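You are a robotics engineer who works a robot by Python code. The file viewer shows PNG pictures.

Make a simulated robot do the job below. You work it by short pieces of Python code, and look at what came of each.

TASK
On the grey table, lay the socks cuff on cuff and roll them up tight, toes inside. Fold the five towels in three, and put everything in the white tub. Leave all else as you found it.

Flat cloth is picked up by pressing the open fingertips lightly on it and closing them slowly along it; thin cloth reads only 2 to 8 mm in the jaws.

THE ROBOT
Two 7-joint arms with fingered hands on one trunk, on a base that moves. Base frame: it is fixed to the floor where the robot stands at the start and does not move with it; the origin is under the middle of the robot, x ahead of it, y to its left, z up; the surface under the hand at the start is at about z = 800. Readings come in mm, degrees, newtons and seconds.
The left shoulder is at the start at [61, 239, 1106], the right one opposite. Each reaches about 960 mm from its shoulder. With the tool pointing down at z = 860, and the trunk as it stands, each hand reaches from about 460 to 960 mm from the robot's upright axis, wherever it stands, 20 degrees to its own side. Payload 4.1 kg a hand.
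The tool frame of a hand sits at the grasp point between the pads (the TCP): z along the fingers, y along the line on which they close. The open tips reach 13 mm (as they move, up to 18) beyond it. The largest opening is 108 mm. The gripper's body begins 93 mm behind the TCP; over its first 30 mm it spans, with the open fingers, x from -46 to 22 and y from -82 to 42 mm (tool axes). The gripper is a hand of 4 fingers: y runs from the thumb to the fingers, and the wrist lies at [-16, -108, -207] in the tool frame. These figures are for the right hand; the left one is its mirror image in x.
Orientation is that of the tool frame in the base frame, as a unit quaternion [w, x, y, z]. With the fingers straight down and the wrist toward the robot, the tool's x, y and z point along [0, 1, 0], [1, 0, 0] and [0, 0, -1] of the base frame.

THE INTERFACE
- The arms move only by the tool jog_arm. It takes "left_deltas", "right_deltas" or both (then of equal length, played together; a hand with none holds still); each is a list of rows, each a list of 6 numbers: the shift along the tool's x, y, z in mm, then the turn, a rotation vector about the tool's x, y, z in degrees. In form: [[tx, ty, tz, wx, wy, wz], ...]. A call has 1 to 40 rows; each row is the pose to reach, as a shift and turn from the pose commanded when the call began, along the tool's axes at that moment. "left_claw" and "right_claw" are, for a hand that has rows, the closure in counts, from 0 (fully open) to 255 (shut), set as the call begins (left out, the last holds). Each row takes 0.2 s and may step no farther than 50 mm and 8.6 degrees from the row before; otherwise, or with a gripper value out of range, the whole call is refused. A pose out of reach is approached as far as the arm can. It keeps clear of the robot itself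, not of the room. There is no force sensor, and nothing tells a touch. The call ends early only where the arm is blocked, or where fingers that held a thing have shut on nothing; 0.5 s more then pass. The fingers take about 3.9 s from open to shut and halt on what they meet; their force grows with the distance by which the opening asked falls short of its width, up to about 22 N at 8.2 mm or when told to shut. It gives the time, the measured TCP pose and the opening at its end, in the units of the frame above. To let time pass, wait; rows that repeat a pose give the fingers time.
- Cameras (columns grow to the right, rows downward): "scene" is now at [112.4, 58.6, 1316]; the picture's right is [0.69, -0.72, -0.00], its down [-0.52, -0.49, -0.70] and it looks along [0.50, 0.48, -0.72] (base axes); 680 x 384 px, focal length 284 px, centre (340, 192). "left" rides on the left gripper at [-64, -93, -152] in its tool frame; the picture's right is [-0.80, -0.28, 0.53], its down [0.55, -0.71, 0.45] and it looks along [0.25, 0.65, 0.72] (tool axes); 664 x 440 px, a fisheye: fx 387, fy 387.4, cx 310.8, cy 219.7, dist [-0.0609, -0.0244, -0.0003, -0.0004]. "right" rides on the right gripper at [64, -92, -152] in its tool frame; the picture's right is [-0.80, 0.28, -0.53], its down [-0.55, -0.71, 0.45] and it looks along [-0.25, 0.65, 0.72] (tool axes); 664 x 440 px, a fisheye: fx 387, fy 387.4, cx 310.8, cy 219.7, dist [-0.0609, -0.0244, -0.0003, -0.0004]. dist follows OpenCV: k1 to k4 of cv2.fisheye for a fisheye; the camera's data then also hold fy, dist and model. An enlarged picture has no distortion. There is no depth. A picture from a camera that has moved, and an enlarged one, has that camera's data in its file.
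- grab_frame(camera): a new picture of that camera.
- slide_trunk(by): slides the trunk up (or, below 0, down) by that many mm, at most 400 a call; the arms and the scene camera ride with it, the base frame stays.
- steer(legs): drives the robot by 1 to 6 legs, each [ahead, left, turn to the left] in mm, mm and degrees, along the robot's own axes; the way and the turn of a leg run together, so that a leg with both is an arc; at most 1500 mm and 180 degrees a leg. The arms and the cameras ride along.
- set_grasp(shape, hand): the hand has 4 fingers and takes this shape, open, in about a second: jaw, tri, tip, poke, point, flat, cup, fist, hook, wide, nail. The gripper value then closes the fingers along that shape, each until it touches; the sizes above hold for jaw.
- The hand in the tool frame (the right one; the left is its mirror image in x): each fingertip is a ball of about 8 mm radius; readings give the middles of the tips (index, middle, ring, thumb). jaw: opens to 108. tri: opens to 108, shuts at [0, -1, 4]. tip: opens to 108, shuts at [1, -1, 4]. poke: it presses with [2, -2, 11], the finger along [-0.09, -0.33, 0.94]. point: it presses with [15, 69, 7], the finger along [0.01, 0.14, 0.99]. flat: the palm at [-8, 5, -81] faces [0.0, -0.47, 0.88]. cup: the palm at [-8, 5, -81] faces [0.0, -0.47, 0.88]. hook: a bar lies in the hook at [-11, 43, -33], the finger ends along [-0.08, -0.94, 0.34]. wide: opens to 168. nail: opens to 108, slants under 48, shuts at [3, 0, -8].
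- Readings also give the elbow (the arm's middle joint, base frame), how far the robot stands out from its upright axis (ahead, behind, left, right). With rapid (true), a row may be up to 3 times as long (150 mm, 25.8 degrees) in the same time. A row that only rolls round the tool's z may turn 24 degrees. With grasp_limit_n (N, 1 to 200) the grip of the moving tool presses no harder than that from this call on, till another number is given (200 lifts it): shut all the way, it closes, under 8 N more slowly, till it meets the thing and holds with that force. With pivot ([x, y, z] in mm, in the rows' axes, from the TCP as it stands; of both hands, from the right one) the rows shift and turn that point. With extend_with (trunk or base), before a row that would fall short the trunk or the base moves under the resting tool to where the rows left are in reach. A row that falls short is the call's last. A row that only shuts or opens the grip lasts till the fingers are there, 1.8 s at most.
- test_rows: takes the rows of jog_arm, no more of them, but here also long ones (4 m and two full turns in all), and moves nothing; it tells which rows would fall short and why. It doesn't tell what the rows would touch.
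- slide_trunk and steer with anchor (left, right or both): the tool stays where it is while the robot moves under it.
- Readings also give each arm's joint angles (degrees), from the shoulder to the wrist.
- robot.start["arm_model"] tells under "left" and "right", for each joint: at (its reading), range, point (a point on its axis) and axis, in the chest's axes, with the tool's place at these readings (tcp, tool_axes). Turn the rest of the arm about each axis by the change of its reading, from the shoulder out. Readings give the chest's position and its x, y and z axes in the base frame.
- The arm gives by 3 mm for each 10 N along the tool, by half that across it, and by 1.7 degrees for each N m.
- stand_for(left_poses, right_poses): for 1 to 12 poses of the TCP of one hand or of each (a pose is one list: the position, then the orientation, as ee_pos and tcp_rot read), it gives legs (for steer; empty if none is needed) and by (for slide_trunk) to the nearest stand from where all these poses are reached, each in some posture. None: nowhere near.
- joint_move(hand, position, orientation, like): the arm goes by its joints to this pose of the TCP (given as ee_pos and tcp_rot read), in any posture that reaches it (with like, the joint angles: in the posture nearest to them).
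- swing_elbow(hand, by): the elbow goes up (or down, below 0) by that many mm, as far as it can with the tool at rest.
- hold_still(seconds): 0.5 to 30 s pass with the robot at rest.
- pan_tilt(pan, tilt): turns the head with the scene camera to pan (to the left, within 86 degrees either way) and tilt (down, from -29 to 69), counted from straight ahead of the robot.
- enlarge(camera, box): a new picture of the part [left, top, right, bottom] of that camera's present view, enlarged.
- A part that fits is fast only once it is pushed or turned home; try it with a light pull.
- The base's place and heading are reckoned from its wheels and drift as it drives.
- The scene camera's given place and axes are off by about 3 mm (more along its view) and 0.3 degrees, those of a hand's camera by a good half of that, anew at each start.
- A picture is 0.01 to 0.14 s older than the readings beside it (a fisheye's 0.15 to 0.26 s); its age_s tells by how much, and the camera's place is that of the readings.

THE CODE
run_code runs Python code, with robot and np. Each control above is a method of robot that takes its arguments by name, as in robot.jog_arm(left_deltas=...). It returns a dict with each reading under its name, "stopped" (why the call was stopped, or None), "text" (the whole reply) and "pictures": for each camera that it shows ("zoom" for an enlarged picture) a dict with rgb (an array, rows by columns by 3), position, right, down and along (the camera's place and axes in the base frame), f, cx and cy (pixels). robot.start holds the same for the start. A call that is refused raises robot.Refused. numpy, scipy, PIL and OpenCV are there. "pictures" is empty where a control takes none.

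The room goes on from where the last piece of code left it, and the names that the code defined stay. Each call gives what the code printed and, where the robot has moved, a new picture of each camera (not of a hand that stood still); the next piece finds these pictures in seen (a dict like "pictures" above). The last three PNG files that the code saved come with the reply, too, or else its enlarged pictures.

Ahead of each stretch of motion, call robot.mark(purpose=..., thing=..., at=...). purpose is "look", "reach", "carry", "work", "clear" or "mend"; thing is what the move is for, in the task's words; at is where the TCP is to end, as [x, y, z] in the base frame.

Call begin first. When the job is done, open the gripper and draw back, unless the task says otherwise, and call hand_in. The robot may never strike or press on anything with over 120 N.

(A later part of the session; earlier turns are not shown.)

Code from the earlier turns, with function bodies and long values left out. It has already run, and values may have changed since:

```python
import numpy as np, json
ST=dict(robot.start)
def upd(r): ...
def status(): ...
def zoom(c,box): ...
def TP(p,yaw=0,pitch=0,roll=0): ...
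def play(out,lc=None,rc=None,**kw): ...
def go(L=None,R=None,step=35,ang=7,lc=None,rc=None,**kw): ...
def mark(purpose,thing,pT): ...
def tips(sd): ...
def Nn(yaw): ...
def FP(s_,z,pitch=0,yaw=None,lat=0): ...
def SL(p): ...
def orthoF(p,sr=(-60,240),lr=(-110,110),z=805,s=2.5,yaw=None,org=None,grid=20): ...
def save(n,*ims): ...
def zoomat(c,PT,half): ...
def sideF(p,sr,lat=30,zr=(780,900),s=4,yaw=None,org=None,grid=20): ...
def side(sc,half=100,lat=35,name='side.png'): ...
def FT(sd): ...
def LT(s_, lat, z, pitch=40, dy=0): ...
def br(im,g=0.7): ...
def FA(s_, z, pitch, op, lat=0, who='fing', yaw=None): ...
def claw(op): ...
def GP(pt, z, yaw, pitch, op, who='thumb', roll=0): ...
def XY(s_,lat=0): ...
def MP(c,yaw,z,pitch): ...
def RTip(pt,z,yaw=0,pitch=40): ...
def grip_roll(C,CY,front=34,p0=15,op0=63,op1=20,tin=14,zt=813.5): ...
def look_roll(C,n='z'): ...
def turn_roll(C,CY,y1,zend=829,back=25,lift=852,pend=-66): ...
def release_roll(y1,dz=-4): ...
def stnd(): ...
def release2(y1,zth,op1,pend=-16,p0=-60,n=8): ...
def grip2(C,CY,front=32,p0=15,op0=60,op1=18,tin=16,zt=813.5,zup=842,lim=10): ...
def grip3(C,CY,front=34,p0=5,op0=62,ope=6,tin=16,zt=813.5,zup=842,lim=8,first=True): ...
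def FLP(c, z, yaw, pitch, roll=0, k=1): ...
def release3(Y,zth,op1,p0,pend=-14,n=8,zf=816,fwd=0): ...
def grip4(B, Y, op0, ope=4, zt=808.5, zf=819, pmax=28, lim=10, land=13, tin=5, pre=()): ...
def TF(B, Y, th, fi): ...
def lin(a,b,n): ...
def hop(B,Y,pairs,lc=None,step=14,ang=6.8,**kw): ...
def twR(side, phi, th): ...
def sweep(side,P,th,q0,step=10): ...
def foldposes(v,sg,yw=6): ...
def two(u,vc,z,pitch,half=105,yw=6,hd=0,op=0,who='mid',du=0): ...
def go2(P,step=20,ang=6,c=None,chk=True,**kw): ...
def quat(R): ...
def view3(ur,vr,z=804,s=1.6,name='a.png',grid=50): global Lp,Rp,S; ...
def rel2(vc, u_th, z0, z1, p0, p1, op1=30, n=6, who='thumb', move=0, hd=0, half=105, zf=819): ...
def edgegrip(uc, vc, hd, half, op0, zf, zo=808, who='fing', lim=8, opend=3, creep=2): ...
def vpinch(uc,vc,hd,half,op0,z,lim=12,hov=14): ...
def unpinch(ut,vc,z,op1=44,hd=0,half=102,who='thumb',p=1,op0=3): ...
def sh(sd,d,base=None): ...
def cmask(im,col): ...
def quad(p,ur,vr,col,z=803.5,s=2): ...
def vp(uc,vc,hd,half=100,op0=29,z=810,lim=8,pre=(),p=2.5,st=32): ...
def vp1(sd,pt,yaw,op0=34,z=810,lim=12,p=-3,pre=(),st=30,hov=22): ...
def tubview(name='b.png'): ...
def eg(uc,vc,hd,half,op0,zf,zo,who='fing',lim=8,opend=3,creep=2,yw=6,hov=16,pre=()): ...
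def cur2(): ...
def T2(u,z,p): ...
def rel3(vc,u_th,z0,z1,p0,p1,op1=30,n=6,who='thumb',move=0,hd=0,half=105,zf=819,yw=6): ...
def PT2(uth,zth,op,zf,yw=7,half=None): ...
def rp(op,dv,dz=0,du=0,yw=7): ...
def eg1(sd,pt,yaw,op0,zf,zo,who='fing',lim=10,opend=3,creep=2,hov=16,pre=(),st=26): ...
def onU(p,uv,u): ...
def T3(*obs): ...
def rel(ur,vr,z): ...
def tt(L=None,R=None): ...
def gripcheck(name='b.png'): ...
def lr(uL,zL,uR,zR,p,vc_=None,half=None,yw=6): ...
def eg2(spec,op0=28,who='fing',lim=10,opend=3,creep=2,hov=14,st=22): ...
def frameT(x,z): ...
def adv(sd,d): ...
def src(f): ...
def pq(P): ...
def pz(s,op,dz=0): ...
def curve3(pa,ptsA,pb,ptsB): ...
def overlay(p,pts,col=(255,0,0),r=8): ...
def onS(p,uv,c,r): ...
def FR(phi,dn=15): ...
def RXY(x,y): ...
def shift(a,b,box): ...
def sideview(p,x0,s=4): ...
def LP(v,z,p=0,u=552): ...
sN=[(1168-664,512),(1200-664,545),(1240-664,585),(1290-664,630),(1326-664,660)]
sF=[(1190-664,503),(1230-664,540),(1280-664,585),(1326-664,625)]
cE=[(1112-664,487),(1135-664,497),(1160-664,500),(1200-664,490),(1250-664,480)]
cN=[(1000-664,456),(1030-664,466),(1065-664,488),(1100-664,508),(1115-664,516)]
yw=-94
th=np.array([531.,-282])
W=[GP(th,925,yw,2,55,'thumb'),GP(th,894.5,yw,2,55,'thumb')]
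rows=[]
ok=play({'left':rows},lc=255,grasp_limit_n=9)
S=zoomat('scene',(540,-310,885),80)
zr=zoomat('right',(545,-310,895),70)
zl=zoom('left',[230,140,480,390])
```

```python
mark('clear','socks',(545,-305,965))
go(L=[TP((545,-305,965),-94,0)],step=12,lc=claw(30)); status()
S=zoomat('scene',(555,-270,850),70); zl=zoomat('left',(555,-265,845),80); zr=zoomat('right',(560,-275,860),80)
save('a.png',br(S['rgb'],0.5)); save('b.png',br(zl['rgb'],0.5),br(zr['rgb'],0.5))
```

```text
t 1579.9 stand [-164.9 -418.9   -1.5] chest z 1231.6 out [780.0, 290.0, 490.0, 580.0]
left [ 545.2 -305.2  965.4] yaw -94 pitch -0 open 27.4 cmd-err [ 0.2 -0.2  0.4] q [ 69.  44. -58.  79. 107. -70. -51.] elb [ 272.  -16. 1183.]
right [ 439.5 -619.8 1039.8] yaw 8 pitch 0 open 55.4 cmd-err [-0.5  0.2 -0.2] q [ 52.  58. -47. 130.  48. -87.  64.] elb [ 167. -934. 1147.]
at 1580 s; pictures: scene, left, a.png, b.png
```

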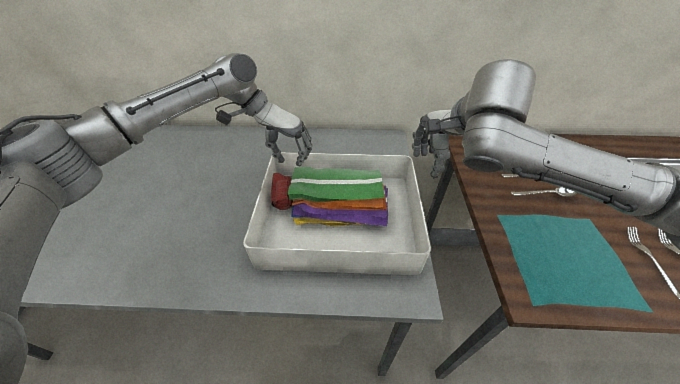

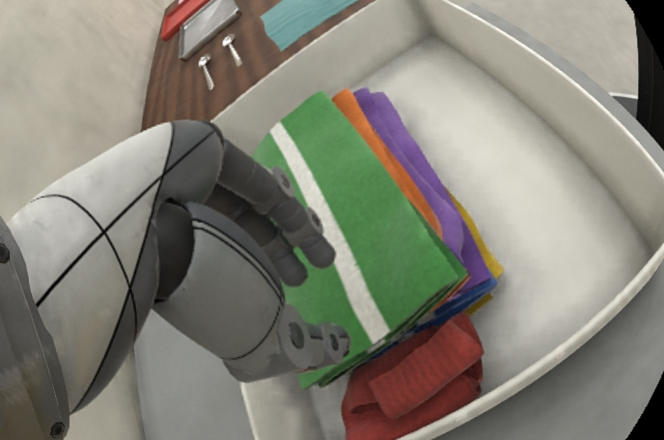

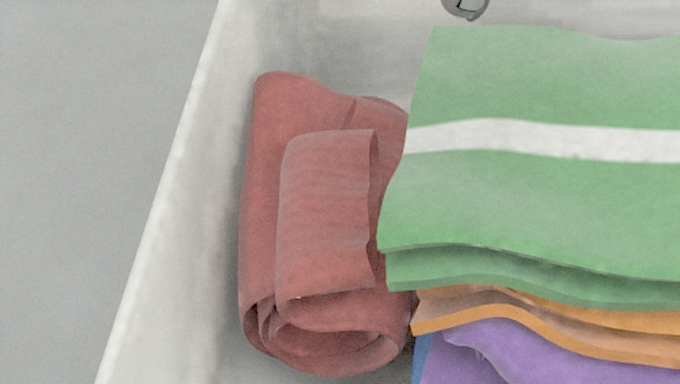

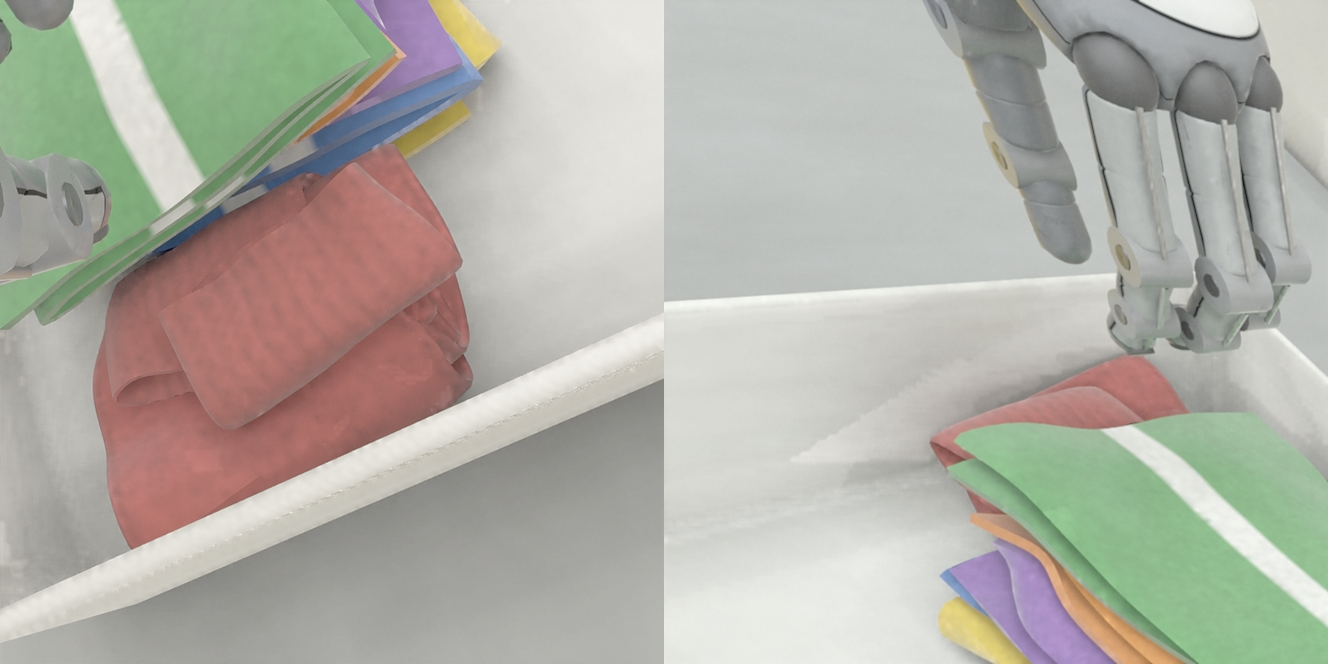

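```python
print('inner cuff far',T3((S,(372,129)),(zl,(160,315))),'near',T3((S,(376,287)),(zl,(355,163))))
print('hem far',T3((S,(287,142)),(zl,(230,428))),'hem near',T3((S,(278,303)),(zl,(460,265))))
print('outer cuff far',T3((S,(355,96)),(zl,(115,400))))
print('roll far top',T3((S,(265,73)),(zr,(1135-664,357))))
print('near R',T3((S,(403,345)),(zl,(388,146))),'near L',T3((S,(240,320)),(zl,(472,378))))
S1=zoomat('scene',(515,-268,838),45); save('a.png',br(S1['rgb'],0.45))
S2=zoomat('scene',(530,-400,860),200); zr2=zoom('right',[0,30,330,360]); save('b.png',br(S2['rgb'],0.7)); save('c.png',br(zr2['rgb'],0.6))
```

```text
inner cuff far (array([ 572.4, -281.7,  867.4]), array([1.3, 1.3])) near (array([ 502.6, -289.9,  860.6]), array([2., 2.]))
hem far (array([ 570. , -250.5,  863.3]), array([0.4, 0.4])) hem near (array([ 496.5, -256.5,  859.1]), array([0.8, 0.8]))
outer cuff far (array([ 599.2, -271.3,  858.6]), array([1.1, 1.1]))
roll far top (array([ 608.1, -237.1,  859.2]), array([2., 2.]))
near R (array([ 493.5, -296.5,  840.1]), array([1., 1.])) near L (array([ 512.4, -237.2,  833.4]), array([1., 1.]))
at 1580 s; pictures: a.png, b.png, c.png
```

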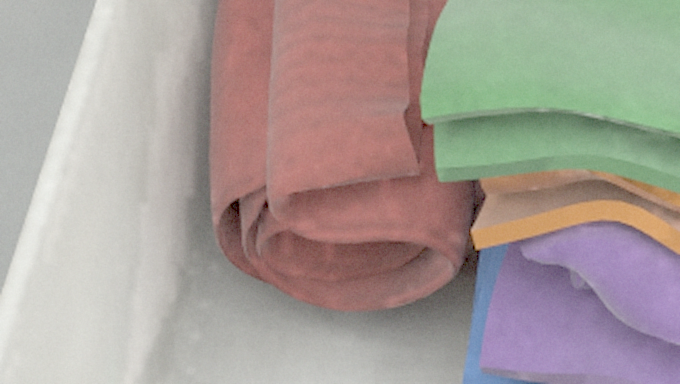

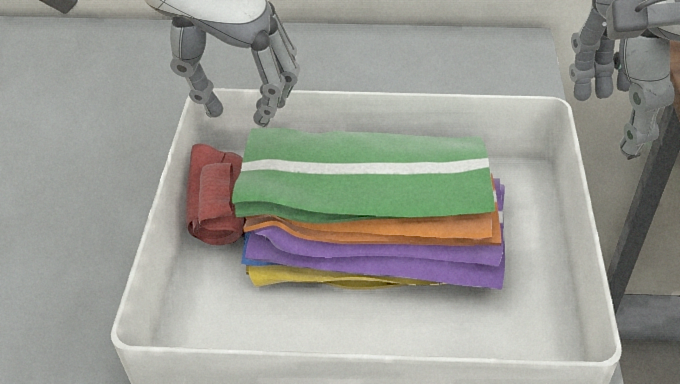

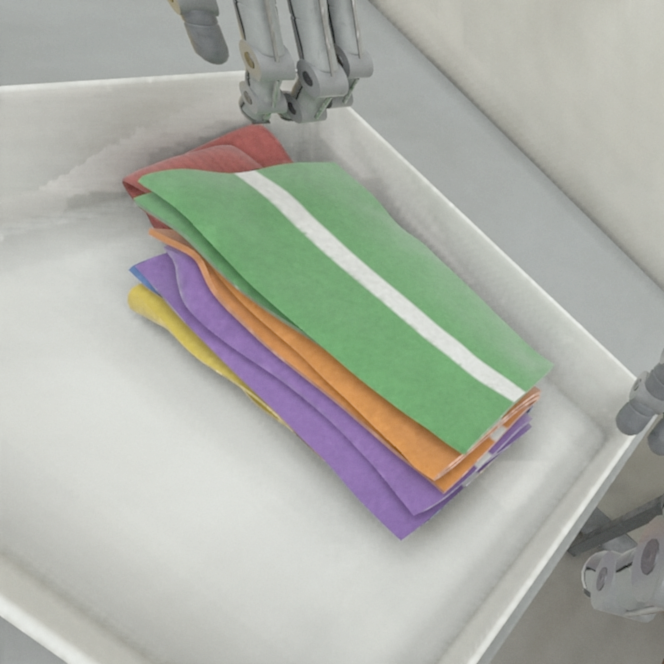

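```python
mark('clear','socks',(340,-170,1100))
WL=[TP((500,-270,1040),-70,0),TP((340,-170,1100),-12,0)]; WR=[TP((400,-640,1070),10,0),TP((335,-660,1100),12,0)]
print(tt(WL,WR)); go(L=WL,R=WR,step=26,ang=7,lc=0,rc=0); upd(robot.hold_still(seconds=3)); status()
S2=zoomat('scene',(520,-410,860),230); save('a.png',br(S2['rgb'],0.75))
S1=zoomat('scene',(545,-268,845),70); save('b.png',br(S1['rgb'],0.5))
zl=zoomat('left',(545,-300,850),150); zr=zoomat('right',(545,-420,860),190); save('c.png',br(zl['rgb'],0.6),br(zr['rgb'],0.6))
```

```text
left hand would fall short: row 2 (row 2: joint 4 at its end (1 is at the shoulder); short by 25.0 mm and 7.0 degrees; another posture of the arm reaches the last pose; with extend_with the robot looks for a place from which the r | right hand would fall short: row 2 (row 2: joint 4, 6 at its end (1 is at the shoulder); short by 16.0 mm and 0.0 degrees; another posture of the arm reaches the last pose; with extend_with the robot looks for a place from which t
t 1585.8 stand [-164.9 -418.9   -1.5] chest z 1231.6 out [600.0, 290.0, 650.0, 550.0]
left [ 363.2 -183.6 1091. ] yaw -20 pitch 0 open 105.9 cmd-err [ 23.2 -13.6  -9. ] q [ 51.  82. -42. 144.  64. -72.  59.] elb [  94.  164. 1248.]
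right [ 349.3 -655.5 1094.1] yaw 12 pitch -0 open 104.2 cmd-err [14.3  4.5 -5.9] q [  38.   44.  -14.  144.   53. -116.   50.] elb [ 147. -896. 1044.]
at 1586 s; pictures: scene, right, left, a.png, b.png, c.png
```

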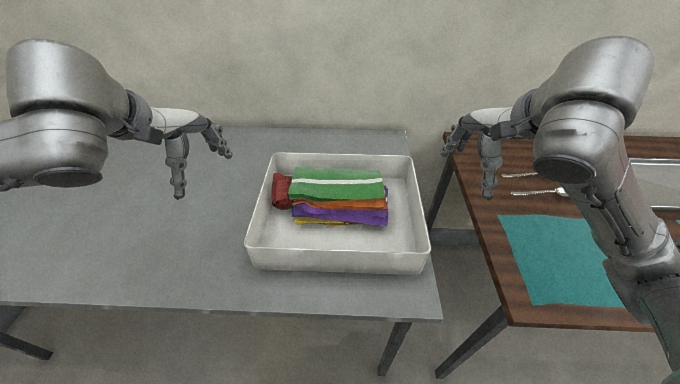

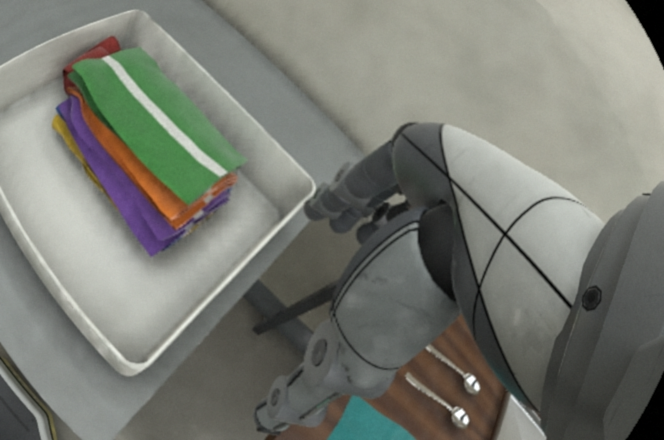

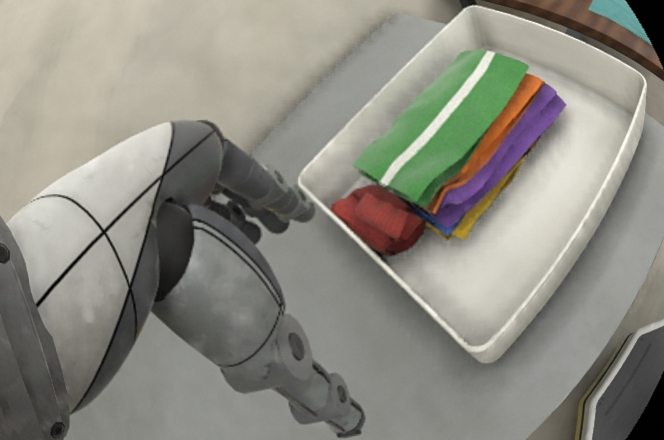

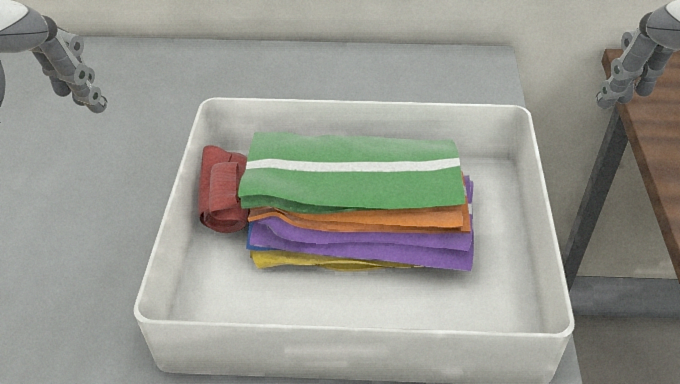

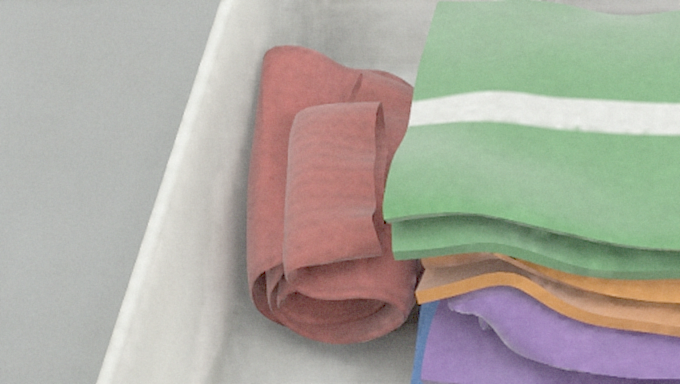

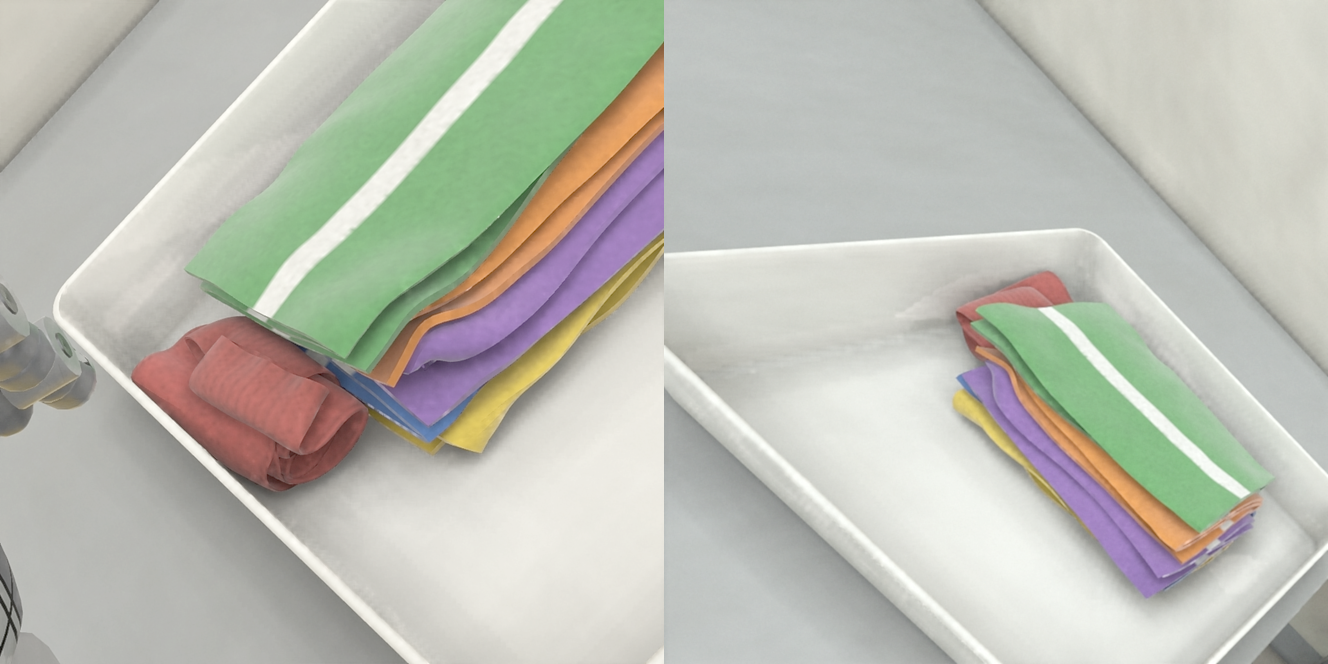

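```python
zl=zoomat('left',(535,-265,840),60); save('a.png',br(zl['rgb'],0.45))
```

```text
at 1586 s; pictures: a.png
```

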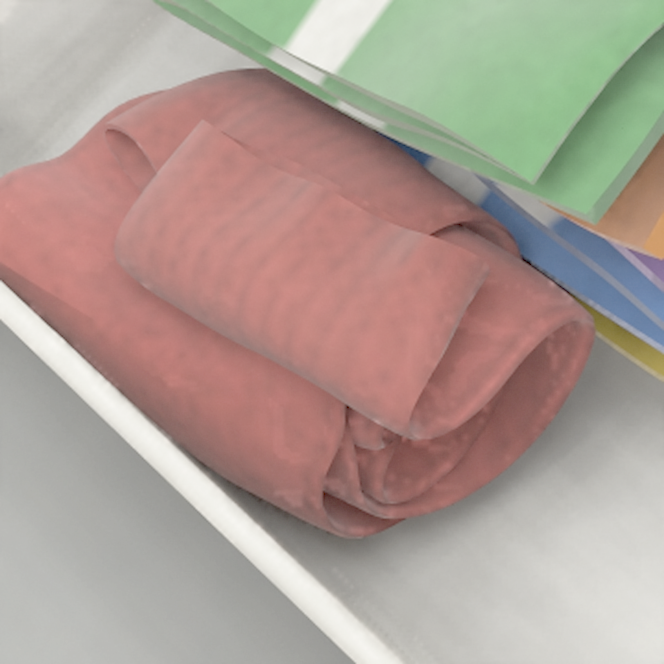

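Request:
hand_in()

```text
Handed in.
```

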